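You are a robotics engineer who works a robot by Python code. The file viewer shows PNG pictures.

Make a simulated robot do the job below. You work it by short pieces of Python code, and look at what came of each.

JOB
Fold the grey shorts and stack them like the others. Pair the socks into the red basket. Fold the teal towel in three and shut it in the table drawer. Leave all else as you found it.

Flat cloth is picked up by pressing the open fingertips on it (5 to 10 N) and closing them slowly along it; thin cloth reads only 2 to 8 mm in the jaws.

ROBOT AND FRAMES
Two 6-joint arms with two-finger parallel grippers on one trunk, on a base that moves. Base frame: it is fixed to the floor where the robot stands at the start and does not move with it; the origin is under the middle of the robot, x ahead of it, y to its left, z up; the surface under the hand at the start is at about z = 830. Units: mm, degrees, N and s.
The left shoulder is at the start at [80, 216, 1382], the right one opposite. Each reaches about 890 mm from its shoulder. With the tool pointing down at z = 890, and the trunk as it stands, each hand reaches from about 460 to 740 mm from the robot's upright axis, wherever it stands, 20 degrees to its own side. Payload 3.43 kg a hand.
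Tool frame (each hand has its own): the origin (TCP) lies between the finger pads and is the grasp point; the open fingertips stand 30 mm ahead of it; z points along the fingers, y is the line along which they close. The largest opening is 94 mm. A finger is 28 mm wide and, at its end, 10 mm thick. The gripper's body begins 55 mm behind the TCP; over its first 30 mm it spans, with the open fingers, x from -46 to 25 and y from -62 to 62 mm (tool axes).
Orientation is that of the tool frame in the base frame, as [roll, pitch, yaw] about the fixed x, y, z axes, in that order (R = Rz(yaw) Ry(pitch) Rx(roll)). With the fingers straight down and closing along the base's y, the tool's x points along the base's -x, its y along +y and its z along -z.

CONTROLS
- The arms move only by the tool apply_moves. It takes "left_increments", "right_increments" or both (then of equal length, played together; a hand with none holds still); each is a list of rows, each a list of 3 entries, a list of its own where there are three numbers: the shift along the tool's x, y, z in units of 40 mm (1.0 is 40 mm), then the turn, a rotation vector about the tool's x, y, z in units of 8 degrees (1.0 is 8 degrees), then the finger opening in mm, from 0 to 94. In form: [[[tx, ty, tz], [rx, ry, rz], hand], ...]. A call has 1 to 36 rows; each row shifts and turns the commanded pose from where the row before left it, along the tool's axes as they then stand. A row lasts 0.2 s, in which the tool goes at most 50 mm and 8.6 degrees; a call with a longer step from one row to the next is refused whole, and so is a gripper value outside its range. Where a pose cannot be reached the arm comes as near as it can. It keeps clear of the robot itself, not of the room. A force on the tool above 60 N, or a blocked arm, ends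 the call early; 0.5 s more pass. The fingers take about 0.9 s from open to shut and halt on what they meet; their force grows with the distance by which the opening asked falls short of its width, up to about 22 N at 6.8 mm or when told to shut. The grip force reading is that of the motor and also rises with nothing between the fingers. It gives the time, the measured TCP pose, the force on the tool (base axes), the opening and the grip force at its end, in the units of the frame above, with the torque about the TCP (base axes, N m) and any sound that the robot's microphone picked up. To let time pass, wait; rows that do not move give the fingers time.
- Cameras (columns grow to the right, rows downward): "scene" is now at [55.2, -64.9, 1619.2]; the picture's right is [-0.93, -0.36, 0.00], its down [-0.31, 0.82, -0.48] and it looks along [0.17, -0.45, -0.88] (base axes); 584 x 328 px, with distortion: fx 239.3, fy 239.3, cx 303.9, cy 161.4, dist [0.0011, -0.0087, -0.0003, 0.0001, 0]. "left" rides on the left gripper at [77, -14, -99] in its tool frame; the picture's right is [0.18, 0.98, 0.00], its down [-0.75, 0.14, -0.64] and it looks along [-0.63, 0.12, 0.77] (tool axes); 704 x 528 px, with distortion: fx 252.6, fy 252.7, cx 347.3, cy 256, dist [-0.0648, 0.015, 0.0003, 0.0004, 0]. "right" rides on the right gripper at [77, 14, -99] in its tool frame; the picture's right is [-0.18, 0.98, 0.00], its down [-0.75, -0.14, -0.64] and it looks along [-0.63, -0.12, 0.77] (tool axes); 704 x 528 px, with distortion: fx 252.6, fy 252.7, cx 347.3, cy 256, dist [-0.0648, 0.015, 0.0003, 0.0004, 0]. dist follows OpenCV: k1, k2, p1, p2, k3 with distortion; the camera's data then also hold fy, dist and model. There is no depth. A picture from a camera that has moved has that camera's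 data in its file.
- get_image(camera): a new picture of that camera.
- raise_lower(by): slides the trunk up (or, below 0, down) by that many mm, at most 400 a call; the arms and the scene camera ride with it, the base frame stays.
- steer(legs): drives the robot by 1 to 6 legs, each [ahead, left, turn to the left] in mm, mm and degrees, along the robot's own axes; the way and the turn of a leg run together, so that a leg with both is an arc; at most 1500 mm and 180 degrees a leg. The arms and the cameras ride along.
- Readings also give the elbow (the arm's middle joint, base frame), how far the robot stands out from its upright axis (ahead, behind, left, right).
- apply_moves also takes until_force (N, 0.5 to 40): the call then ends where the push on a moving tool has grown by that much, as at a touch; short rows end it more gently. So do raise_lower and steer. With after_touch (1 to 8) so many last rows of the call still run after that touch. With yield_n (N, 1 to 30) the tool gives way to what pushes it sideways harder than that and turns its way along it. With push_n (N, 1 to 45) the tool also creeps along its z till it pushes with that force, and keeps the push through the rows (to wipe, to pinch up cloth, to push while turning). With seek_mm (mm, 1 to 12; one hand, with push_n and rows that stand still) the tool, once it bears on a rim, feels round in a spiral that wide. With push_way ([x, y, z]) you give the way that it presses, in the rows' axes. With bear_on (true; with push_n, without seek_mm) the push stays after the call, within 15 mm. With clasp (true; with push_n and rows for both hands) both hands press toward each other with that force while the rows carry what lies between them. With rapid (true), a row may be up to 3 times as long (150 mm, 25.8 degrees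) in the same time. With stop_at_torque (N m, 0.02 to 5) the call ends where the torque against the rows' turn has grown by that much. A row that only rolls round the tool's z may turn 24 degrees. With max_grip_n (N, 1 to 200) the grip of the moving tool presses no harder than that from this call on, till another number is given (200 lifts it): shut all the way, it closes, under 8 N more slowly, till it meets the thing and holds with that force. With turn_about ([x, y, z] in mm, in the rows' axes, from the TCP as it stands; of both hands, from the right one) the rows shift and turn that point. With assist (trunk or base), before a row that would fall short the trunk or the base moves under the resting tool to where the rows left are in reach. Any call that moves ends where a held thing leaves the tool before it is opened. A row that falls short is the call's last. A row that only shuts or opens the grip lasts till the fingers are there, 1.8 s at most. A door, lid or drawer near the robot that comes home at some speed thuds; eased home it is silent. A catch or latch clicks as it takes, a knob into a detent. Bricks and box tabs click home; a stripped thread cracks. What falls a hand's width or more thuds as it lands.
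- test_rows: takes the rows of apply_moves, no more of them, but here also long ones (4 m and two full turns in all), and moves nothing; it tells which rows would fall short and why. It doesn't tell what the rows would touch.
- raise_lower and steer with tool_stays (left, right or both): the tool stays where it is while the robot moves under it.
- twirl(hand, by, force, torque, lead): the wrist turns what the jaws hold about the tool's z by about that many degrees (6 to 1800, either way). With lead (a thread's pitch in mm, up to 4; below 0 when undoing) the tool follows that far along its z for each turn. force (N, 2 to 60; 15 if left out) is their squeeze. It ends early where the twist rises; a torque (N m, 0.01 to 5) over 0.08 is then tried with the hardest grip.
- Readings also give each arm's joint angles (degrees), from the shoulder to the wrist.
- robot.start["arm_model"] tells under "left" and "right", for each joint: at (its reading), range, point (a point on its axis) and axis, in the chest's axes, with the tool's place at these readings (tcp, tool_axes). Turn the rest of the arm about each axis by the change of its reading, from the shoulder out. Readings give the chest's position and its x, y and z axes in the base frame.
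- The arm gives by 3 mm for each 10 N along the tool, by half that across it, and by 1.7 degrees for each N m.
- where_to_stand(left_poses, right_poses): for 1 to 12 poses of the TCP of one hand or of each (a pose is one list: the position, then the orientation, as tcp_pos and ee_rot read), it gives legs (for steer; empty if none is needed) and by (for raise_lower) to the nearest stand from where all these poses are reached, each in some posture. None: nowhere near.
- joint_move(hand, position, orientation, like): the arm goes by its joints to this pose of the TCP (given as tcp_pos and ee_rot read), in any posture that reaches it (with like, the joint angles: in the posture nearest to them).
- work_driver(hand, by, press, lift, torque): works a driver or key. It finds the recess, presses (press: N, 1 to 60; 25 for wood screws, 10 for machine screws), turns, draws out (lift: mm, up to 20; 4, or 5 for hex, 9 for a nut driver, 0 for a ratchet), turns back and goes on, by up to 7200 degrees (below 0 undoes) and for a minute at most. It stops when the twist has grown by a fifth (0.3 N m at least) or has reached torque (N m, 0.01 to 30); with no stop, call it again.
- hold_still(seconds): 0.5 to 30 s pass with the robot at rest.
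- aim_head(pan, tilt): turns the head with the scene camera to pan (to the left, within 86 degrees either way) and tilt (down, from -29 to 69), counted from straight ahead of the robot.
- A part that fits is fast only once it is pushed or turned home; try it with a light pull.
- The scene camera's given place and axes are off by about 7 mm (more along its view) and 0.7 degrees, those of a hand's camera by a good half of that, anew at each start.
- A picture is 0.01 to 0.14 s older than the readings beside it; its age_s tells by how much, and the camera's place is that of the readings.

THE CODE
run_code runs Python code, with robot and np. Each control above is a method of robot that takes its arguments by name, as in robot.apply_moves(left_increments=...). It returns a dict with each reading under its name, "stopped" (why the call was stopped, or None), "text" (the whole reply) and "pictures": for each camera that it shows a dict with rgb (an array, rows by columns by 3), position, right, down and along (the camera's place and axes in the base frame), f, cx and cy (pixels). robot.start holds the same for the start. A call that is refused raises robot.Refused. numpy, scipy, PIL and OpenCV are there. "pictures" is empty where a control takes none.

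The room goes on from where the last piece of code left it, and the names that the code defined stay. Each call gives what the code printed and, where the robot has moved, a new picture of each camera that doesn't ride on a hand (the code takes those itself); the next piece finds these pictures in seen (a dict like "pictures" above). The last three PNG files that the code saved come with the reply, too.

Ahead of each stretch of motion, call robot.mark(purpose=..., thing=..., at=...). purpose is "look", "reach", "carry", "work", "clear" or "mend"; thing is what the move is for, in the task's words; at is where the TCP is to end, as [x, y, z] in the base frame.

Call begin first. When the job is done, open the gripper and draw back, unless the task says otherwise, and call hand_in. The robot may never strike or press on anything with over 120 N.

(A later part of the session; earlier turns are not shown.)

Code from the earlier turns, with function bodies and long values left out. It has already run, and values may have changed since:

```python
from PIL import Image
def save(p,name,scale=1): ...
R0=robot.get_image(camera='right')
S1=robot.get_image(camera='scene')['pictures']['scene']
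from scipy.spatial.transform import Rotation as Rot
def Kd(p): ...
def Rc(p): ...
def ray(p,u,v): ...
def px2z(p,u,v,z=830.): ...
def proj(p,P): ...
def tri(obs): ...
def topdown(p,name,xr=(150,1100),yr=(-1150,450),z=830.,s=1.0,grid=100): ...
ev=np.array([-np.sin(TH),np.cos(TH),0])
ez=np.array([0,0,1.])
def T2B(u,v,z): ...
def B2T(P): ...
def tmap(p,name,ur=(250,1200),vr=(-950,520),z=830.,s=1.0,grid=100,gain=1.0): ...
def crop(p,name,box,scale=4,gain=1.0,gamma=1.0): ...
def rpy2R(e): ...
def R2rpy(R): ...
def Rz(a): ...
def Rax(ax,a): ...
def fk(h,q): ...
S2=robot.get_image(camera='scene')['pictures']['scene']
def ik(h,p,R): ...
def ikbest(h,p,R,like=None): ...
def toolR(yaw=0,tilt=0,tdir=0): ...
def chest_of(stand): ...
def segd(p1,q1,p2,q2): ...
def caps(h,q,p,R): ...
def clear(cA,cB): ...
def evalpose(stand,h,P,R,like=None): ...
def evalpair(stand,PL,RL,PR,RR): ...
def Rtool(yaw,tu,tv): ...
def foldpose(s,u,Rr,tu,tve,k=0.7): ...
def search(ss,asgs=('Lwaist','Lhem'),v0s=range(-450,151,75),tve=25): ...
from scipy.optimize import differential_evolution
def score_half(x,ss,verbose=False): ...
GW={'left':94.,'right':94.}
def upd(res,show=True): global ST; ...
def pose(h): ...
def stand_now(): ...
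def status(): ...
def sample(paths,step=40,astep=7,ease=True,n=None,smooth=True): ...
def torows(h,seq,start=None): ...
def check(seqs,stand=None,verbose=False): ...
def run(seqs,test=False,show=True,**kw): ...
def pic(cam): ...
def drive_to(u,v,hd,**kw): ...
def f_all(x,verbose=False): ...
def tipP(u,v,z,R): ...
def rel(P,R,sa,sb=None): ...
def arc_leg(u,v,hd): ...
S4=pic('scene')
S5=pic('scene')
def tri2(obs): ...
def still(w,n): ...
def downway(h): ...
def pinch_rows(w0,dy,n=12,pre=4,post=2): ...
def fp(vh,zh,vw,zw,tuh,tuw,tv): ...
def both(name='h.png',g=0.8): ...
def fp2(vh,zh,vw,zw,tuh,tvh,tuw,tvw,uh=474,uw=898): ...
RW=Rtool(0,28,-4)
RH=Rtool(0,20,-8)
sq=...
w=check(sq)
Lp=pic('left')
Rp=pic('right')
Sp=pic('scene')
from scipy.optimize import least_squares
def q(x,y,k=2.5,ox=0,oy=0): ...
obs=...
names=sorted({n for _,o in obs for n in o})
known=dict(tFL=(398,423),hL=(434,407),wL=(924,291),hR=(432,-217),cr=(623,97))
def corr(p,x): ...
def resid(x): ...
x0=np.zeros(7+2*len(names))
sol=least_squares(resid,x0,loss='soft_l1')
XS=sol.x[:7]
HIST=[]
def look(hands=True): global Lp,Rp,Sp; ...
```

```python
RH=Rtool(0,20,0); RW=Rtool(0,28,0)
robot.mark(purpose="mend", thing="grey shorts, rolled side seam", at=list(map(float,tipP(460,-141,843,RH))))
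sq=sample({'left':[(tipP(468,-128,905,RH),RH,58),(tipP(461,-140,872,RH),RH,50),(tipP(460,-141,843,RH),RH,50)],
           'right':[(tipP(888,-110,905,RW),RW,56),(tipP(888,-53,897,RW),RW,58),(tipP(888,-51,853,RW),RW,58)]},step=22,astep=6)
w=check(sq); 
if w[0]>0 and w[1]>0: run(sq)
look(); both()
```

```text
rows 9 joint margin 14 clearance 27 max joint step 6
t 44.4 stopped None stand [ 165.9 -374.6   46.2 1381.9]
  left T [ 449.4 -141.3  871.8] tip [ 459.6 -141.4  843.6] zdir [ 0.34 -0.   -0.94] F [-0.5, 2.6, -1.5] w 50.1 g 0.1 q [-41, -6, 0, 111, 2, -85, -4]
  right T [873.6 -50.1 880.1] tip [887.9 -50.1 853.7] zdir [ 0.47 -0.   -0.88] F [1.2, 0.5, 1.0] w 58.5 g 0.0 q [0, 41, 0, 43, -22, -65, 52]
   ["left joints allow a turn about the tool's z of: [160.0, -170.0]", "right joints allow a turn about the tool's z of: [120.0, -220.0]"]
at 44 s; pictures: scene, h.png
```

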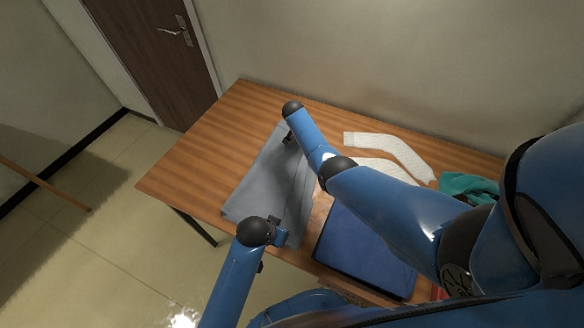

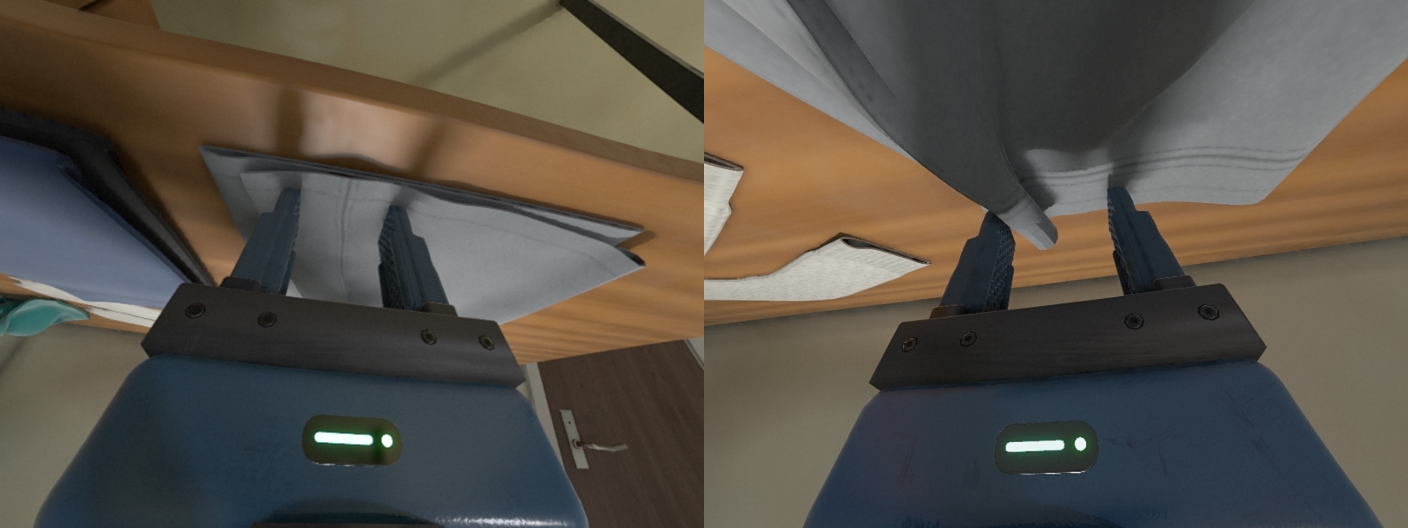

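```python
def close_seq(h,dP=np.zeros(3),n=8,post=2):
    P,R=pose(h); w0=GW[h]
    return [(P+dP*min(1,(i+1)/n),R,max(0,w0*(1-(i+1)/n))) for i in range(n+post)]
robot.mark(purpose="mend", thing="grey shorts, rolled side seam", at=list(map(float,pose('left')[0])))
run({'left':close_seq('left',-2*ez),'right':close_seq('right',-6*ev)})
look(); both()
```

```text
t 49.3 stopped None stand [ 165.7 -374.6   46.2 1381.9]
  left T [ 449.1 -141.6  869.9] tip [ 459.3 -141.7  841.7] zdir [ 0.34 -0.   -0.94] F [1.1, 0.9, 0.7] w 2.2 g 22.2 q [-41, -6, 0, 111, 2, -85, -4]
  right T [874.  -55.8 879.9] tip [888.2 -55.9 853.5] zdir [ 0.47 -0.   -0.88] F [-0.1, 2.1, 2.1] w 5.3 g 22.4 q [0, 40, 0, 45, -22, -66, 51]
   ["left joints allow a turn about the tool's z of: [160.0, -170.0]", "right joints allow a turn about the tool's z of: [120.0, -220.0]"]
at 49 s; pictures: scene, h.png
```

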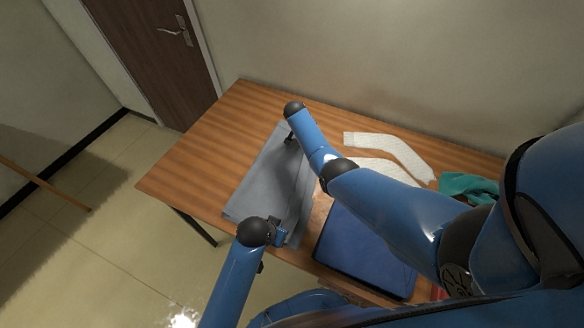

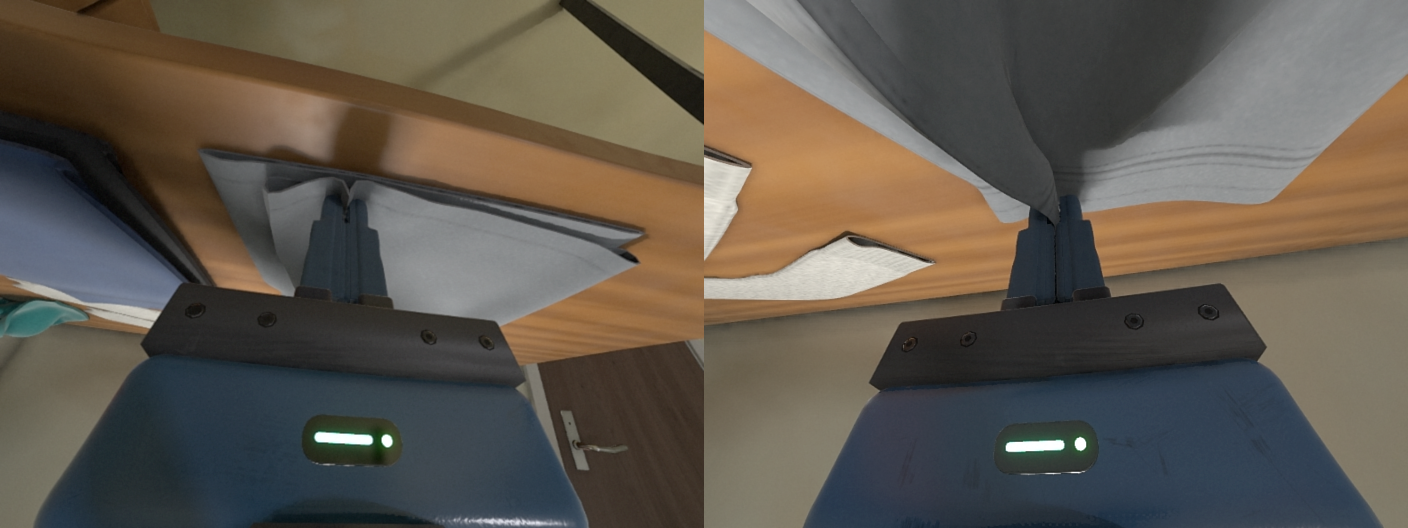

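```python
pts=[fp2(-152,880,-60,875,20,3,28,10,459,888),fp2(-185,880,-76,872,20,8,28,25,459,888),fp2(-203,855,-86,856,20,12,28,35,458,889)]
robot.mark(purpose="mend", thing="grey shorts, draw the seam to the edge", at=list(map(float,pts[-1][0])))
sq=sample({'left':[(a[0],a[1],0) for a in pts],'right':[(a[2],a[3],0) for a in pts]},step=16,astep=6)
w=check(sq); 
if w[0]>0 and w[1]>-8: run(sq)
look(); both(); tmap(Sp,'t1.png',ur=(380,1000),vr=(-330,250),z=840,s=1.8,gain=1.2,grid=50)
```

```text
rows 9 joint margin 23 clearance 1 max joint step 6
t 51.5 stopped None stand [ 166.  -374.6   46.2 1381.9]
  left T [ 448.3 -206.1  887.6] tip [ 458.6 -200.6  860. ] zdir [ 0.34  0.18 -0.92] F [-0.4, 1.3, -0.8] w 2.2 g 21.9 q [-60, -5, 0, 112, -15, -90, 9]
  right T [ 874.7 -101.5  877.4] tip [888.7 -86.1 855.8] zdir [ 0.47  0.51 -0.72] F [-0.2, 1.6, 1.4] w 3.1 g 22.2 q [13, 20, 0, 71, 13, -49, 37]
   ["left hand out of reach, approached as far as the arm can: row 9 (row 9: the arm would meet the robot's body; short by 6.0 mm and 1.0 degrees)", "left joints allow a turn about the tool's z of: [180.0, -160.0]", "right joints allow a turn about the tool's z of: [130.0, -210.0]"]
at 52 s; pictures: scene, h.png, t1.png
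```

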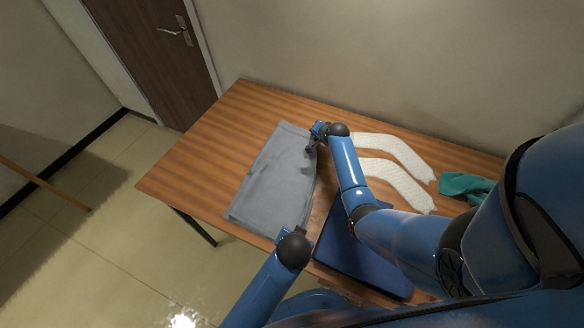

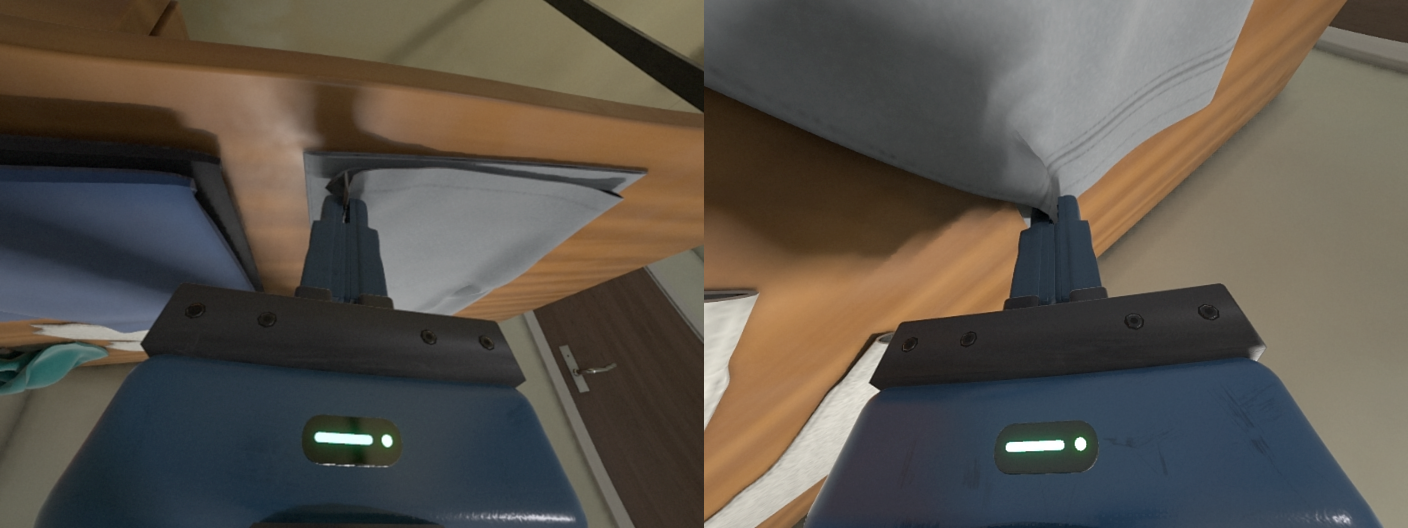

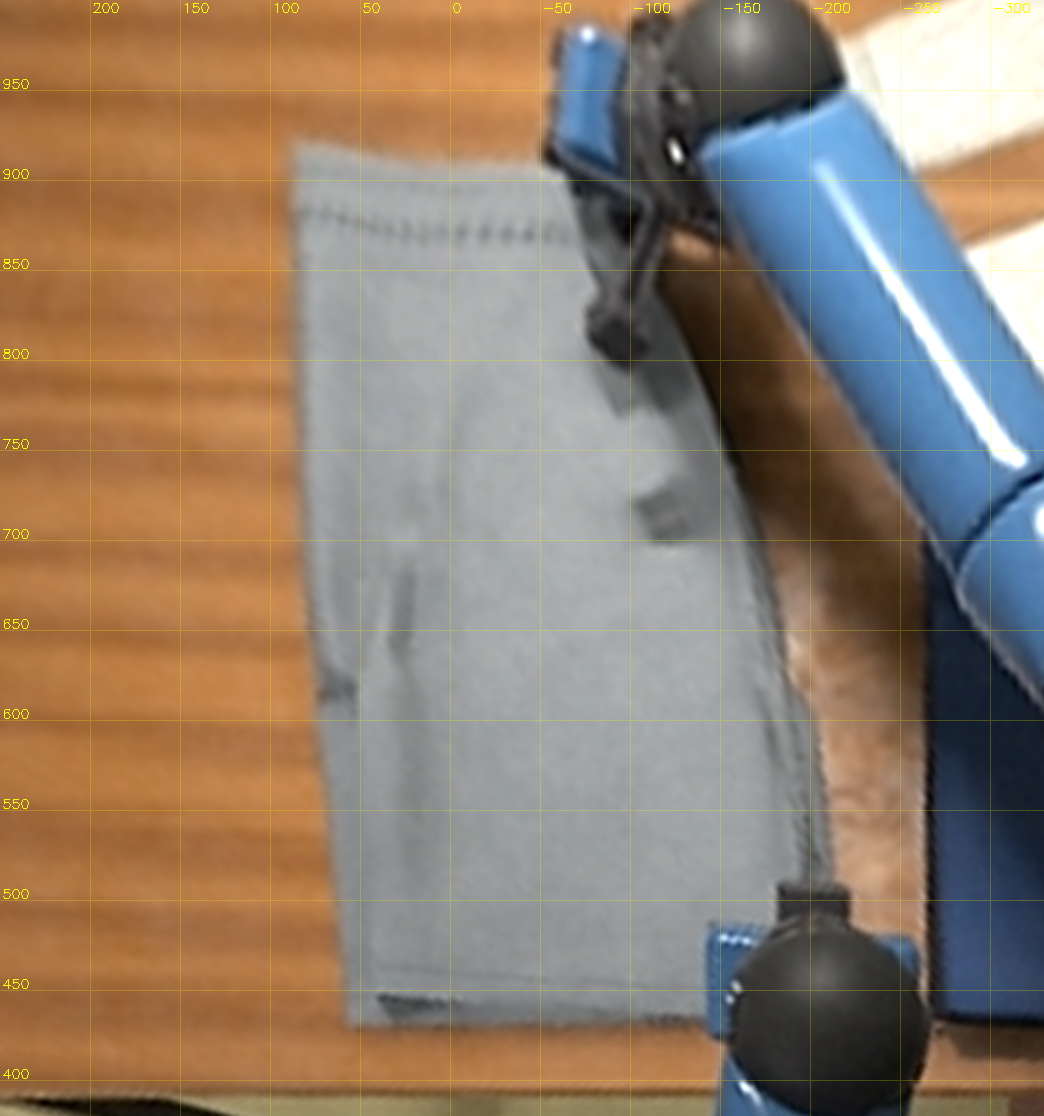

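```python
pts=[fp2(-203,853,-90,856,20,5,28,33,458,889),fp2(-210,855,-102,864,20,3,28,30,458,889),fp2(-205,895,-118,900,20,-3,26,20,465,880),fp2(-150,950,-140,950,20,-8,22,10,490,840)]
ws=[(0,0),(26,24),(40,40),(70,70)]
robot.mark(purpose="clear", thing="grey shorts, let go of the seam", at=list(map(float,pts[-1][0])))
sq=sample({'left':[(a[0],a[1],w[0]) for a,w in zip(pts,ws)],'right':[(a[2],a[3],w[1]) for a,w in zip(pts,ws)]},step=22,astep=6)
# give the fingers time to open before the lift
for h in sq:
    i=next(k for k,x in enumerate(sq['left']) if x[2]>=20); 
    if h=='left': i0=i
for h in sq: sq[h]=sq[h][:i0+1]+[sq[h][i0]]*2+sq[h][i0+1:]
w=check(sq); 
if w[0]>0 and w[1]>-8: run(sq)
look(); both(); tmap(Sp,'t1.png',ur=(380,1000),vr=(-640,200),z=840,s=1.6,gain=1.2,grid=50)
```

```text
rows 12 joint margin 11 clearance 5 max joint step 8
t 54.5 stopped None stand [ 165.8 -374.7   46.2 1381.9]
  left T [ 479.3 -146.4  978.4] tip [ 489.5 -150.2  950.4] zdir [ 0.34 -0.13 -0.93] F [-0.4, 0.3, -0.1] w 70.3 g 0.0 q [-38, 4, 0, 120, 10, -105, -2]
  right T [ 828.1 -144.2  977.6] tip [ 839.3 -139.5  950.2] zdir [ 0.38  0.16 -0.91] F [0.5, 1.7, 0.6] w 69.7 g 0.1 q [8, 22, 0, 94, -6, -92, 38]
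   ["left joints allow a turn about the tool's z of: [170.0, -170.0]", "right joints allow a turn about the tool's z of: [130.0, -210.0]"]
at 54 s; pictures: scene, h.png, t1.png
```

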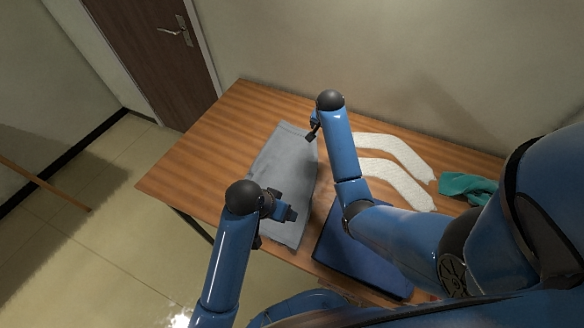

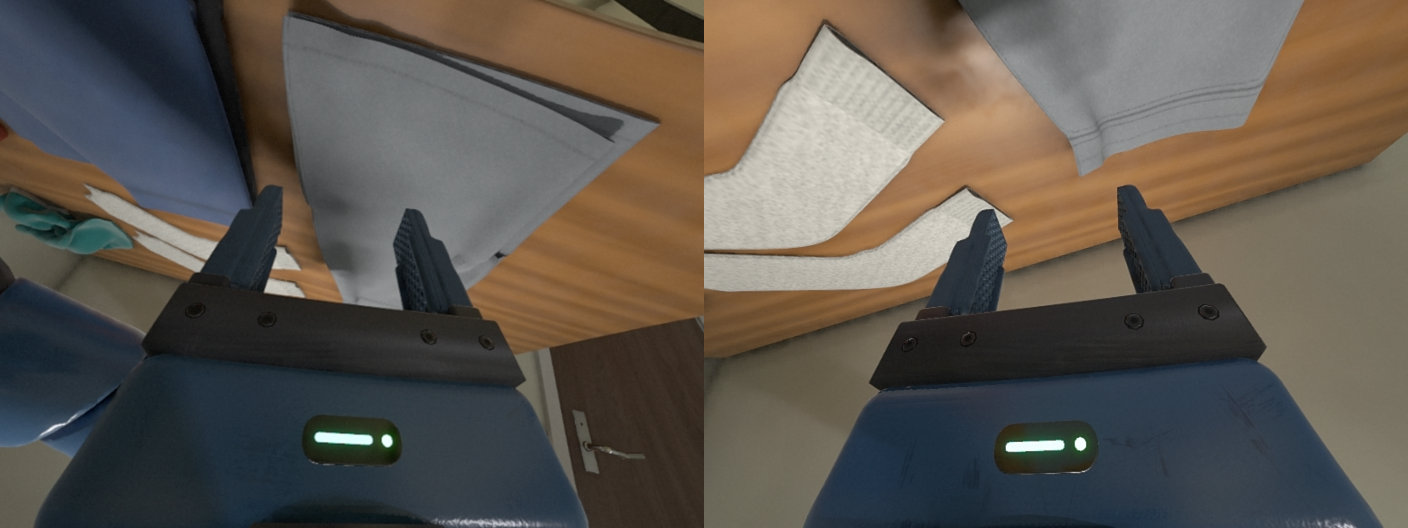

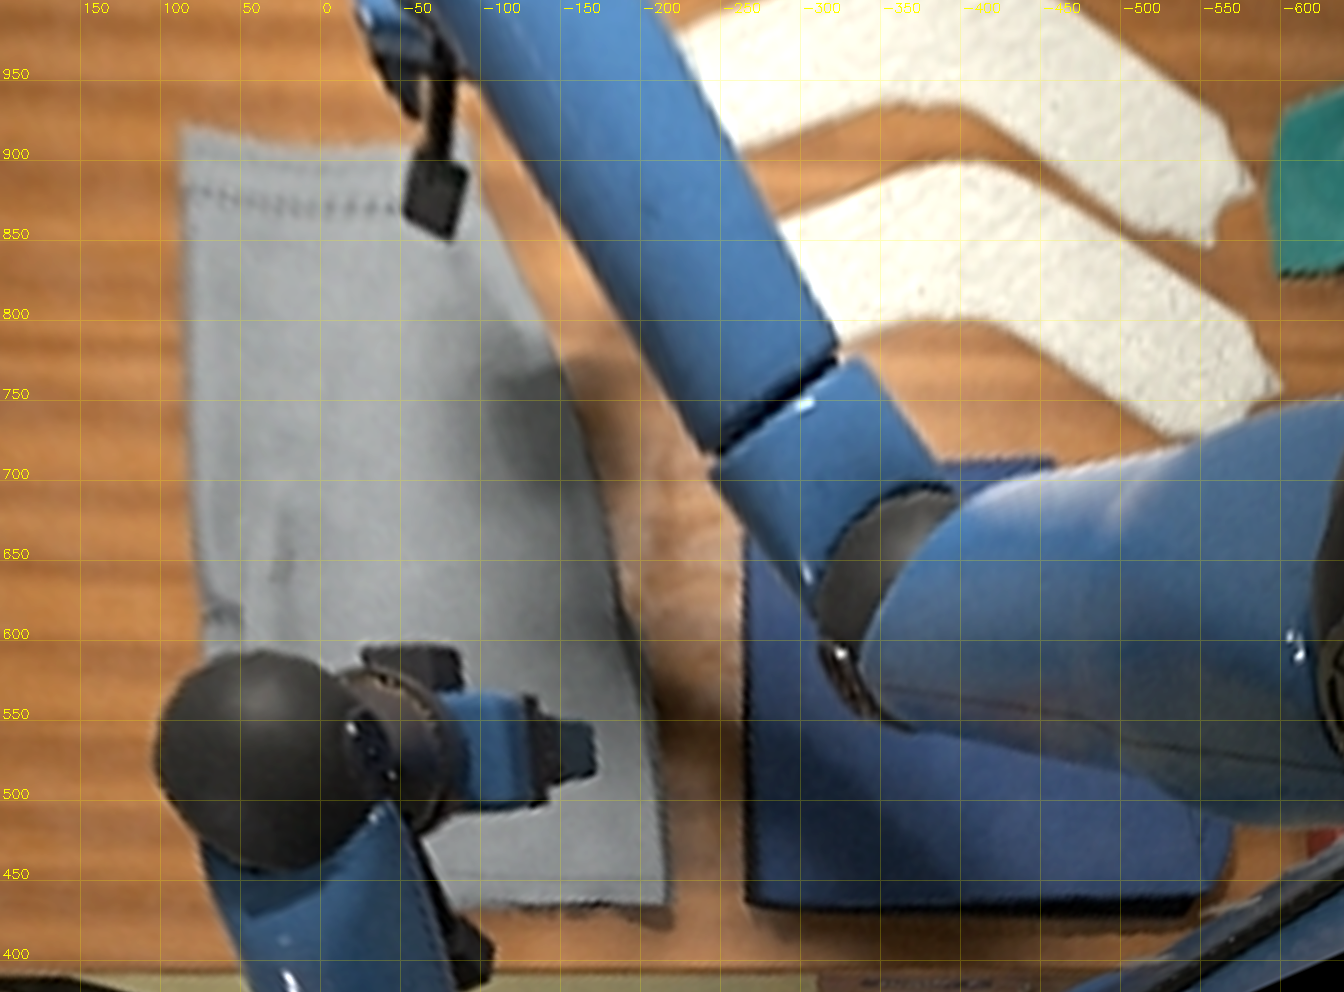

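```python
R0p=R0['pictures']['right']
print('blue NL corner',tri2([(HIST[-2][1],191,178),(R0p,*q(1060,268,3.5))]),tri2([(HIST[1][1],74,151),(R0p,*q(1060,268,3.5))]))
print('black NL corner',tri2([(HIST[-2][1],219,156),(R0p,*q(1141,283,3.5))]))
S4c=corr(S4,XS);S2c=corr(S2,XS);S1c=corr(S1,XS)
print('blue waist R',tri2([(S4c,*q(1063,376)),(R0p,*q(420,1142,3.5))]),'waist L',tri2([(S4c,*q(948,376)),(Lp,246,229)]))
tmap(S4c,'t1.png',ur=(380,1120),vr=(-900,-150),z=852,s=1.5,gain=1.2,grid=50)
def RX(h,tu,tv=0): return Rtool(-90 if h=='left' else 90,tu,tv)
def pairX(u,z,vl,vr,tu,tvl=0,tvr=0):
    a=RX('left',tu,tvl); b=RX('right',tu,tvr); return tipP(u,vl,z,a),a,tipP(u,vr,z,b),b
def sc_stand(st,poses):
    sc=99
    for a in poses:
        m,cc,_,_=evalpair(st,*a)
        if m==-99: return -30-np.linalg.norm(a[2]-chest_of(st)[0])/100-np.linalg.norm(a[0]-chest_of(st)[0])/100
        sc=min(sc,m,cc/3)
    return sc
PG=[pairX(640,836,40,-145,0),pairX(640,930,40,-145,8),pairX(660,1110,40,-145,35)]
PLy=[pairX(740,1110,-315,-500,35),pairX(630,1010,-315,-500,40),pairX(472,878,-315,-500,55),pairX(410,900,-315,-500,55)]
for nm,ps in (('all',PG+PLy),('grasp',PG),('lay',PLy)):
    o=differential_evolution(lambda x:-sc_stand(x,ps),[(-50,200),(-450,0),(-15,45),(1330,1505)],maxiter=25,popsize=8,seed=1,polish=False)
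    print(nm,o.x.round(),round(-o.fun,1))
```

```text
blue NL corner (array([ 434.9, -276.5,  855. ]), array([2., 2.])) (array([ 436.2, -275.2,  849.8]), array([0.1, 0.1]))
black NL corner (array([ 435.7, -265.8,  838.6]), array([2.4, 2.4]))
blue waist R (array([ 709. , -455.9,  852.5]), array([0.8, 0.8])) waist L (array([ 704.7, -282.7,  846.8]), array([8.8, 8.8]))
all [  18. -100.  -14. 1347.] -2.0
grasp [  61.  -60.    0. 1498.] 24.3
lay [   3. -408.   -0. 1497.] 18.2
at 54 s; pictures: t1.png
```

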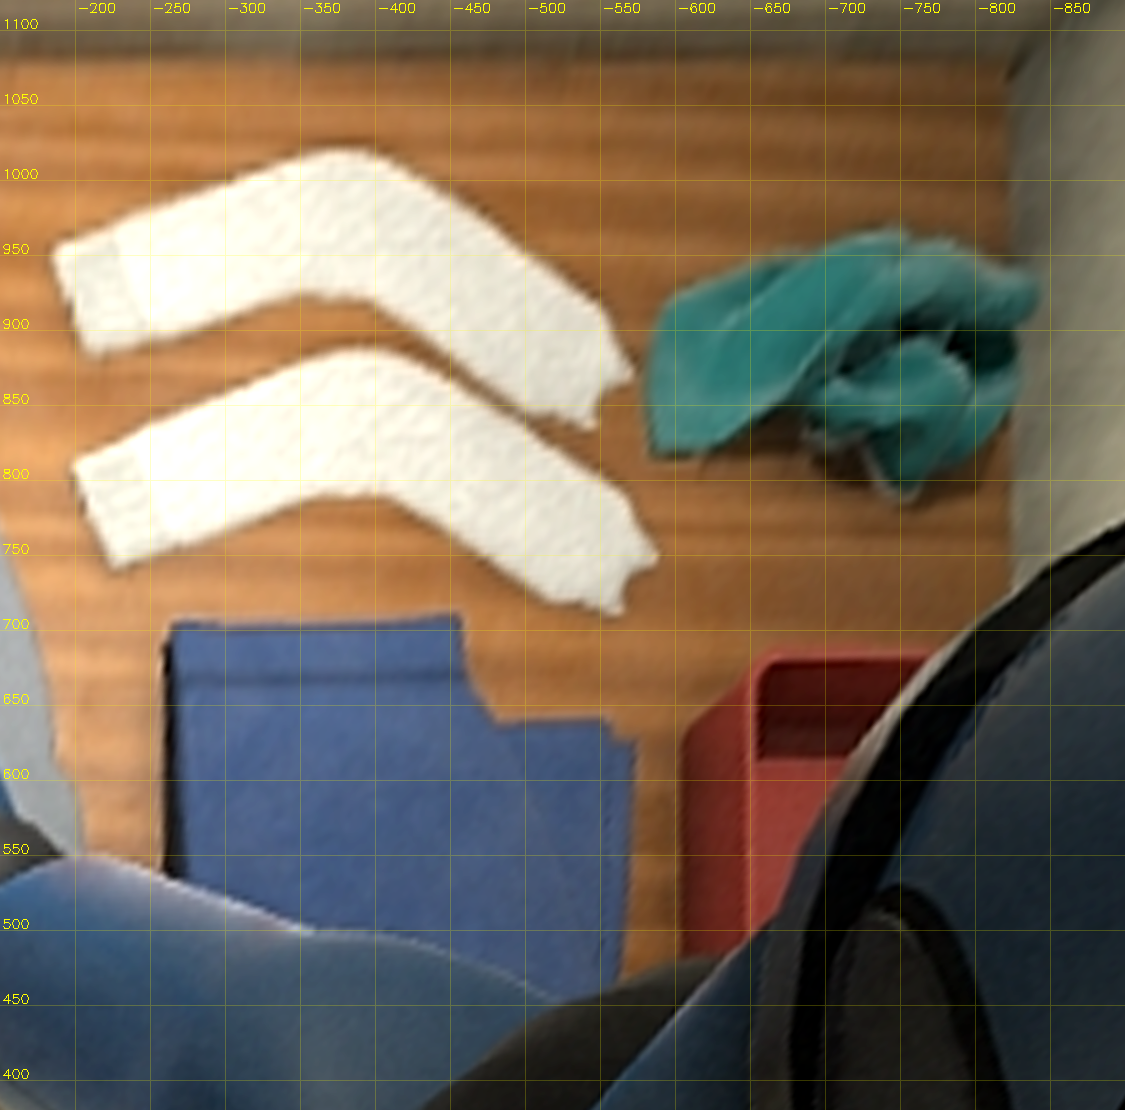

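```python
SC=(70,-70,0,1382)
a=pairX(641,925,42,-143,0)
print(evalpair(SC,*a),evalpair(SC,*pairX(641,836,42,-143,0))[:2])
sq=sample({'left':[(*rel(a[0],a[1],SC),90)],'right':[(*rel(a[2],a[3],SC),90)]})
w=check(sq); print([B2T(s[-1][0]).round() for s in sq.values()]); run(sq,test=True)
print(arc_leg(*SC[:3]))
```

```text
(np.float64(2.73638294041163), np.float64(84.99999999999994), array([ -11.92098669,   26.34778176,    0.        ,   85.9158353 ,
          0.        , -112.26361706,  -78.07901331]), array([ -16.19926941,   27.85982141,    0.        ,   83.43319361,
         -0.        , -111.29301503,  -73.80073059])) (np.float64(17.603207788444863), np.float64(84.99999999999994))
rows 22 joint margin 0 clearance 33 max joint step 6
[array([480., 115., 955.]), array([613., -13., 955.])]
every row is in reach
[32.43847398885266, 326.6008596468241, -46.23665913070604]
at 54 s; pictures: scene
```

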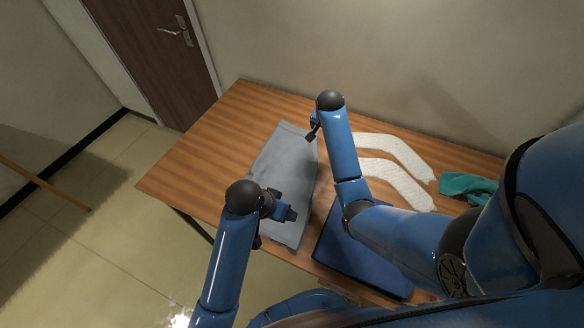

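```python
a=pairX(641,910,42,-143,0)
sq=sample({'left':[(*rel(a[0],a[1],SC),90)],'right':[(*rel(a[2],a[3],SC),90)]},astep=8)
robot.mark(purpose="reach", thing="grey shorts, crosswise fold line", at=list(map(float,a[0])))
w=check(sq); run(sq)
upd(robot.steer(legs=[arc_leg(*SC[:3])]))
upd(robot.aim_head(pan=0,tilt=55),False)
look(); both(); tmap(Sp,'t1.png',ur=(380,1000),vr=(-640,200),z=840,s=1.6,gain=1.2,grid=50)
a_=tmap(Lp,None,ur=(420,940),vr=(-260,140),z=838,s=1.8,gain=1.2,grid=50); b_=tmap(Rp,None,ur=(420,940),vr=(-260,140),z=838,s=1.8,gain=1.2,grid=50)
Image.fromarray(np.hstack([a_,b_])).save('t2.png')
```

```text
rows 19 joint margin 2 clearance 34 max joint step 7
t 58.8 stopped None stand [ 166.1 -374.7   46.2 1381.9]
  left T [479.7 115.3 939.4] tip [479.7 115.4 909.4] zdir [-0.  0. -1.] F [-2.0, -0.3, -0.6] w 89.3 g 0.1 q [-12, 26, 0, 84, 0, -110, -78]
  right T [614.1 -13.1 939.3] tip [614.1 -13.1 909.3] zdir [ 0.  0. -1.] F [-0.9, 1.2, 0.1] w 90.7 g 0.0 q [-16, 27, 0, 82, 0, -109, -74]
   ["left joints allow a turn about the tool's z of: [90.0, -250.0]", "right joints allow a turn about the tool's z of: [240.0, -90.0]"]
t 61.5 stopped None stand [  72.7  -80.3   -0.  1381.9]
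  left T [643.2  31.9 939.5] tip [643.3  32.  909.5] zdir [ 0.  0. -1.] F [0.8, 2.1, -1.2] w 89.3 g 0.2 q [-12, 26, 0, 84, 0, -110, -78]
  right T [ 643.7 -153.8  939.2] tip [ 643.8 -153.8  909.2] zdir [ 0. -0. -1.] F [1.6, 0.7, -0.1] w 90.7 g 0.1 q [-16, 27, 0, 82, 0, -109, -74]
at 63 s; pictures: scene, h.png, t1.png, t2.png
```

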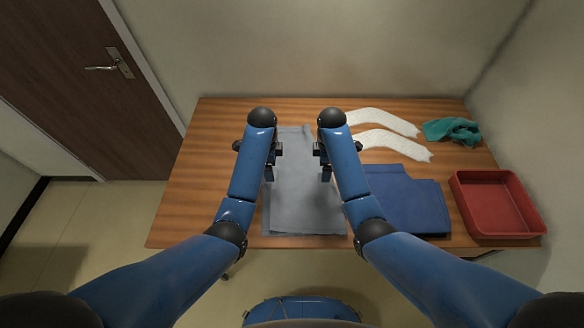

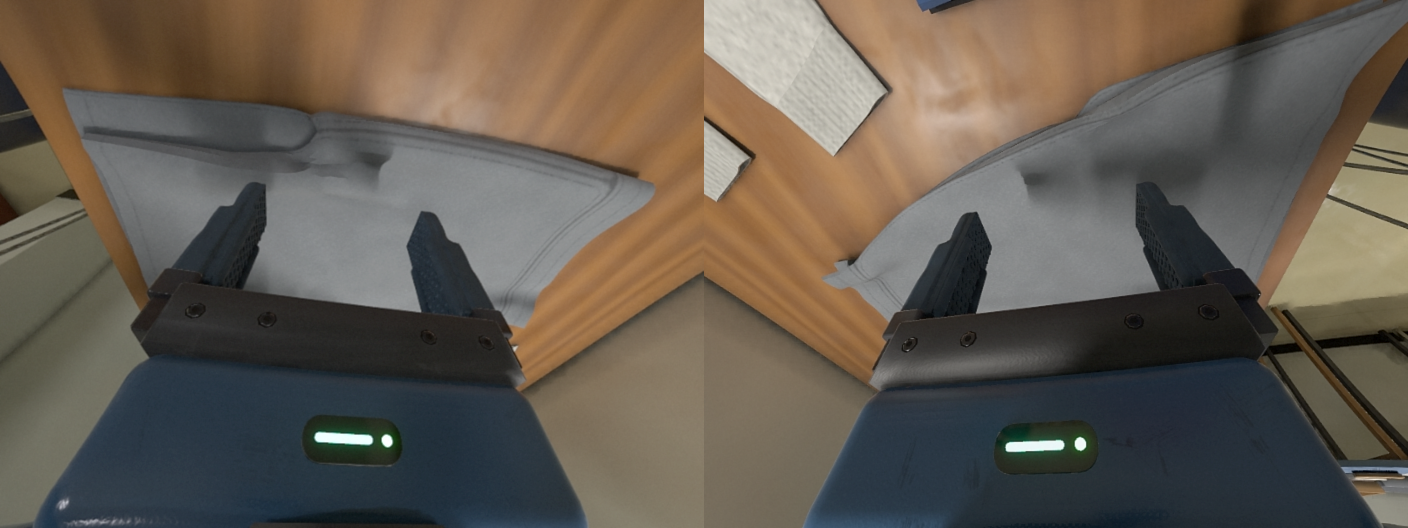

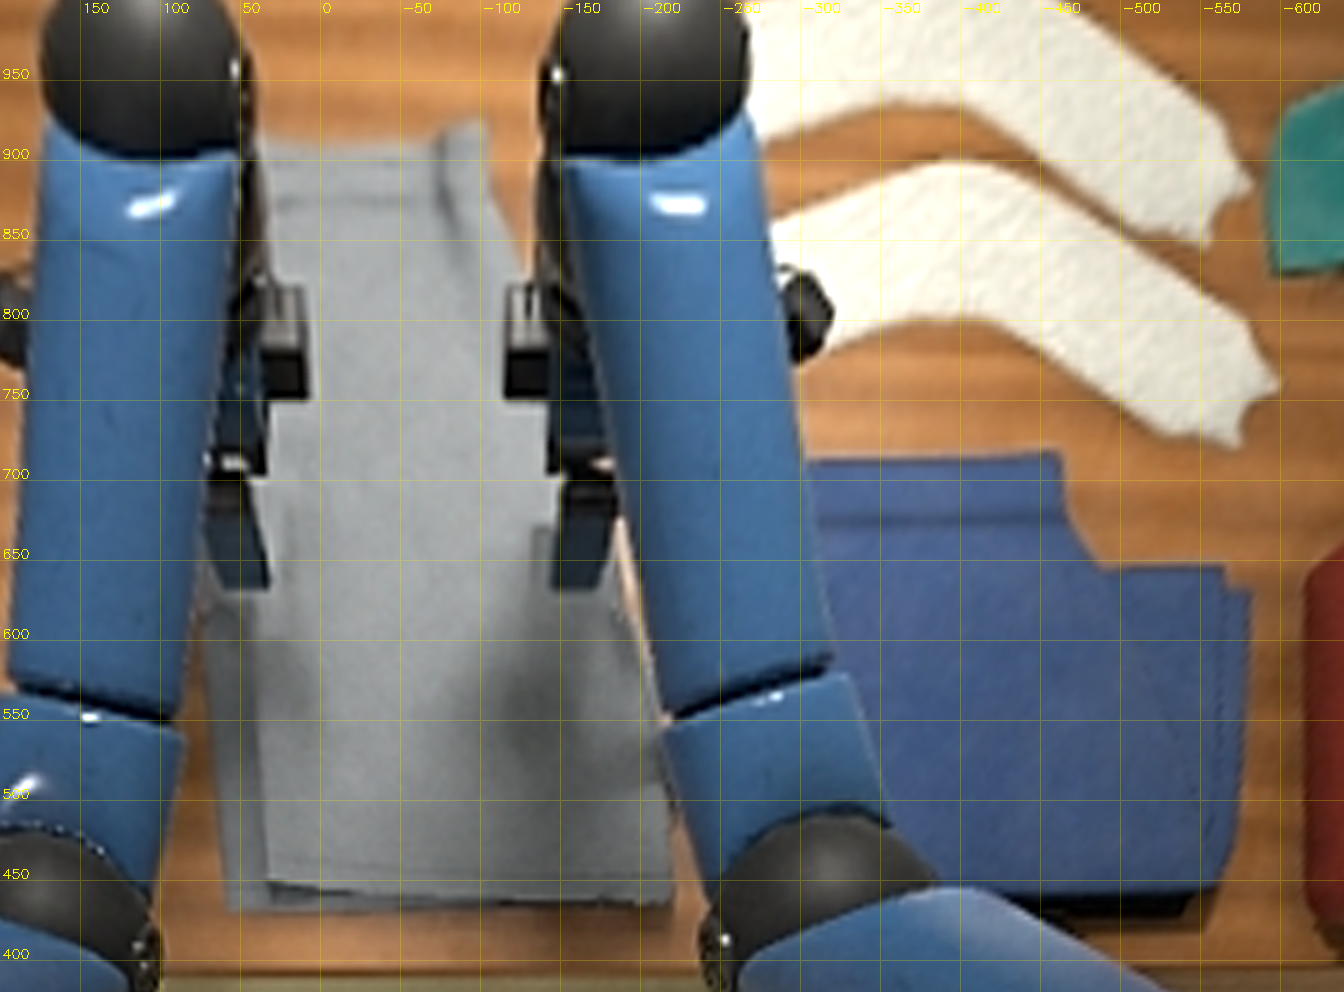

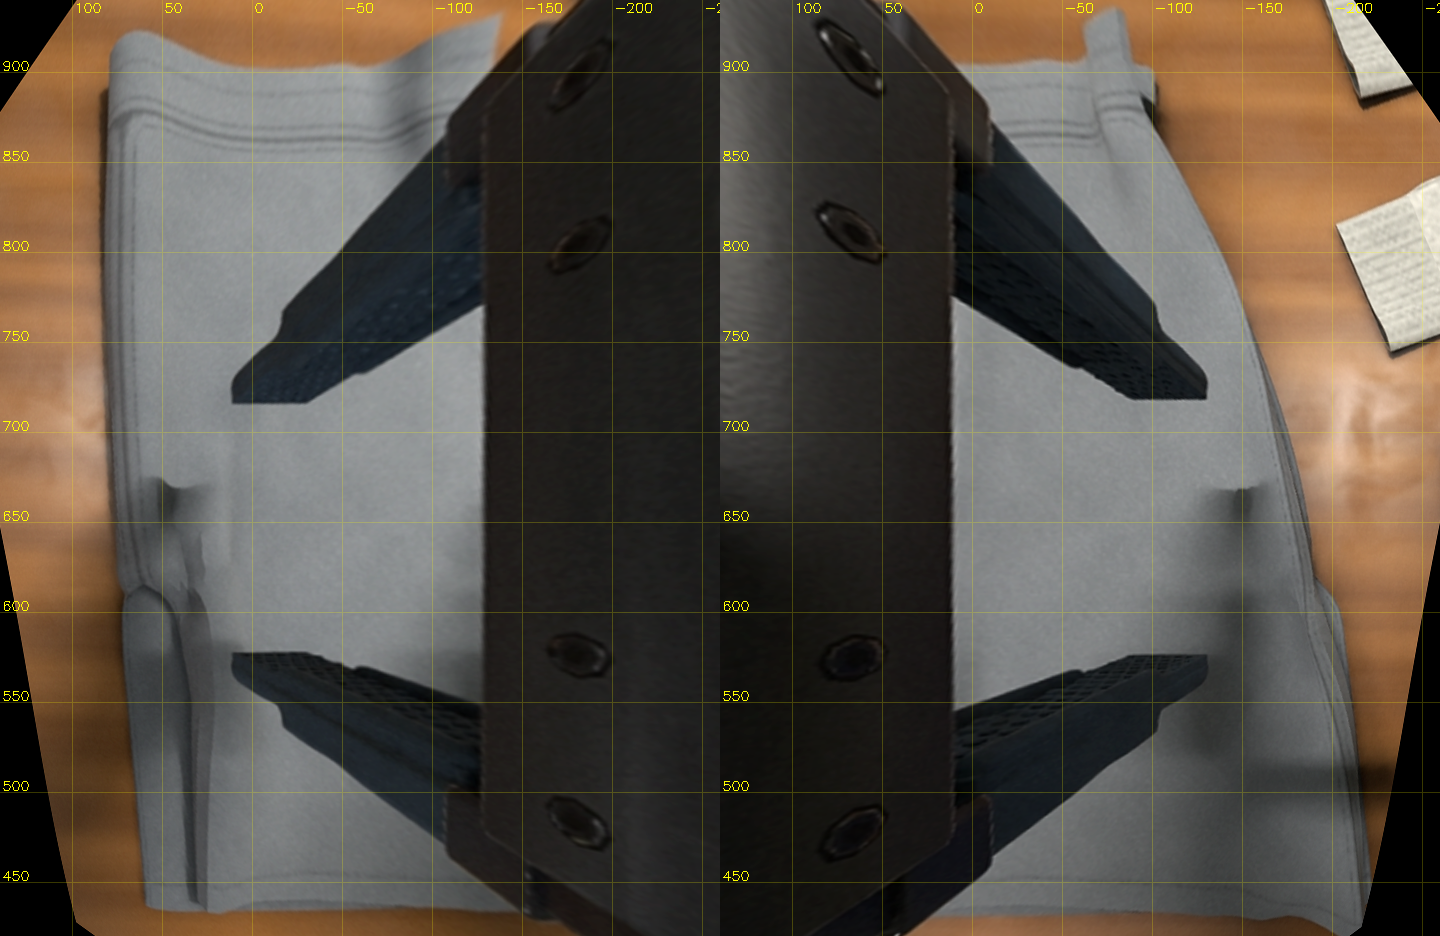

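```python
a=pairX(638,841,24,-147,0)
robot.mark(purpose="reach", thing="grey shorts, crosswise fold line", at=list(map(float,a[0])))
sq=sample({'left':[(a[0],a[1],86)],'right':[(a[2],a[3],86)]},step=22)
check(sq); run(sq)
def pinch_rows(w0,dy=0,n=10,pre=6,post=3,wl=16):
    rows=still(w0,pre)
    for i in range(1,n+1): rows.append([[0,(dy/n/40) if i>1 else 0,0],[0,0,0],float(w0+(wl-w0)*i/n)])
    rows.append([[0,dy/n/40,0],[0,0,0],0.]); return rows+still(0,post)
robot.mark(purpose="work", thing="grey shorts, pinch the fold line", at=list(map(float,a[0]-5*ez)))
res=upd(robot.apply_moves(left_increments=pinch_rows(86),right_increments=pinch_rows(86),push_n=9))
GW.update(left=0,right=0)
look(); both()
```

```text
rows 5 joint margin 6 clearance 71 max joint step 3
t 64.3 stopped None stand [  72.8  -78.5   -0.  1381.9]
  left T [638.1  24.2 870.7] tip [638.1  24.3 840.7] zdir [-0.  0. -1.] F [1.1, 1.1, 0.8] w 86.2 g 0.0 q [-13, 24, 0, 75, 0, -99, -77]
  right T [ 637.6 -147.   871. ] tip [ 637.6 -147.   841. ] zdir [ 0. -0. -1.] F [-0.3, 0.9, -0.1] w 84.8 g 0.1 q [-17, 25, 0, 73, 0, -98, -73]
   ["left joints allow a turn about the tool's z of: [90.0, -240.0]", "right joints allow a turn about the tool's z of: [240.0, -90.0]"]
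t 72.5 stopped None stand [  70.5  -78.7   -0.  1382. ]
  left T [638.9  23.4 865.2] tip [639.   23.4 835.2] zdir [ 0.01  0.   -1.  ] F [2.3, -0.6, 7.8] w 9.5 g 21.7 q [-13, 24, 0, 74, 0, -97, -77]
  right T [ 637.3 -146.6  865.7] tip [ 637.3 -146.5  835.7] zdir [ 0.    0.01 -1.  ] F [-2.1, -0.2, 11.6] w 12.9 g 21.9 q [-17, 25, 0, 71, 0, -97, -73]
   ["left joints allow a turn about the tool's z of: [90.0, -240.0]", "right joints allow a turn about the tool's z of: [240.0, -90.0]"]
at 73 s; pictures: scene, h.png
```

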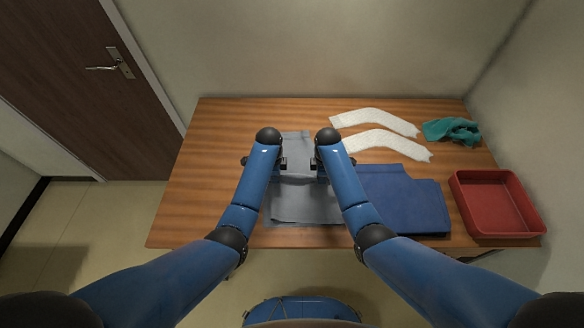

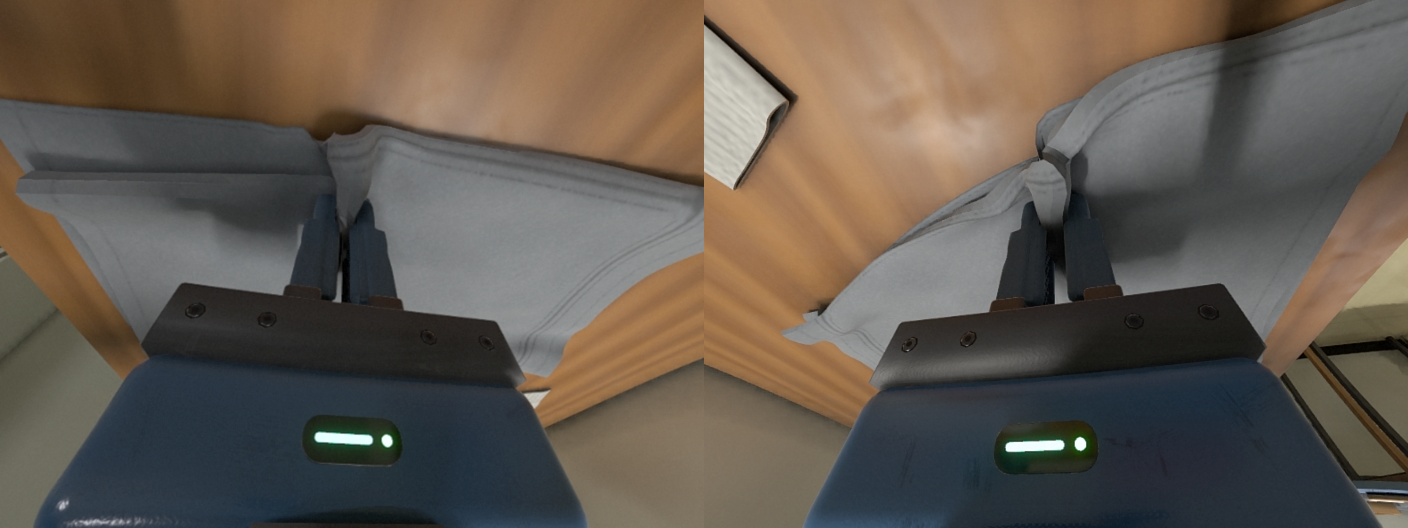

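```python
p1=pairX(638,900,24,-147,5); p2=pairX(660,1000,24,-147,25)
robot.mark(purpose="carry", thing="grey shorts, lift by the fold", at=list(map(float,p2[0]+110*ez)))
sq=sample({'left':[(p1[0],p1[1],0),(p2[0],p2[1],0)],'right':[(p1[2],p1[3],0),(p2[2],p2[3],0)]},step=25)
w=check(sq); run(sq)
look(); both('h0.png')
```

```text
rows 9 joint margin 10 clearance 70 max joint step 6
t 74.7 stopped None stand [  73.   -78.4   -0.  1381.9]
  left T [ 647.3   24.8 1022.2] tip [659.8  24.7 994.9] zdir [ 0.42 -0.   -0.91] F [0.8, 0.9, -1.3] w 9.0 g 21.2 q [-15, 18, 0, 109, -6, -103, -78]
  right T [ 647.9 -146.6 1021.7] tip [ 660.6 -146.7  994.5] zdir [ 0.42 -0.   -0.91] F [0.4, 1.6, -3.1] w 11.8 g 21.6 q [-20, 19, 0, 106, -9, -102, -74]
   ["left joints allow a turn about the tool's z of: [90.0, -250.0]", "right joints allow a turn about the tool's z of: [240.0, -90.0]"]
at 77 s; pictures: scene, h0.png
```

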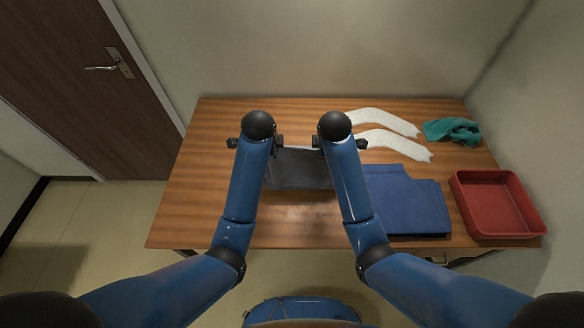

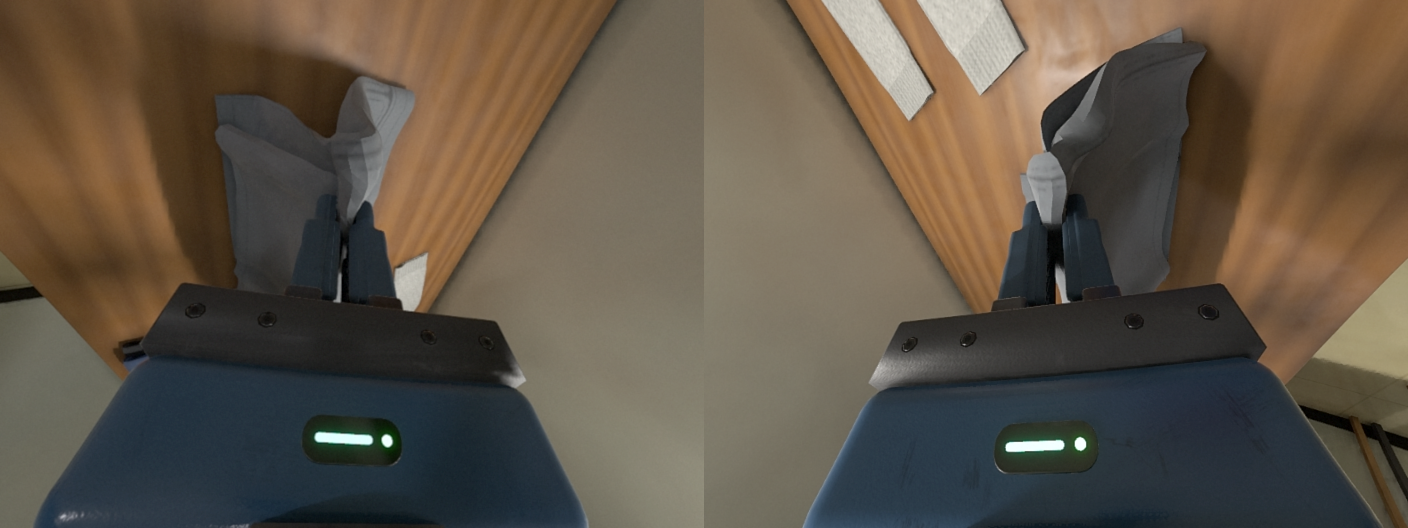

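```python
for u0 in (15,40,70):
    print(u0,[tuple(round(x) for x in evalpair((u0,-425,0,1497),*pairX(u,z,-329,-500,t))[:2]) for u,z,t in ((745,1100,25),(680,1028,30),(550,960,42),(472,872,55),(410,890,55))])
robot.mark(purpose="carry", thing="grey shorts, to the stack", at=list(map(float,T2B(615,-329,1137))))
upd(robot.raise_lower(by=115),False)
upd(robot.steer(legs=[arc_leg(40,-428,0)]))
look(); both(); crop(Sp,'s1.png',(150,60,500,300),3.5,gamma=0.85)
```

```text
15 [(29, 71), (37, 71), (44, 43), (49, 56), (41, 44)]
40 [(26, 71), (35, 71), (41, 43), (46, 57), (38, 31)]
70 [(22, 71), (33, 71), (37, 41), (43, 47), (36, 5)]
t 82.3 stopped None stand [  40.1 -433.3   -0.  1496.7]
  left T [ 614.4 -330.9 1135.8] tip [ 626.9 -331.  1108.5] zdir [ 0.42 -0.   -0.91] F [0.8, 0.1, -0.8] w 9.0 g 22.1 q [-15, 18, 0, 109, -6, -103, -78]
  right T [ 614.8 -501.8 1135.9] tip [ 627.5 -501.9 1108.7] zdir [ 0.42 -0.01 -0.91] F [0.4, 1.1, -0.5] w 11.8 g 21.3 q [-20, 19, 0, 106, -9, -102, -74]
at 84 s; pictures: scene, h.png, s1.png
```

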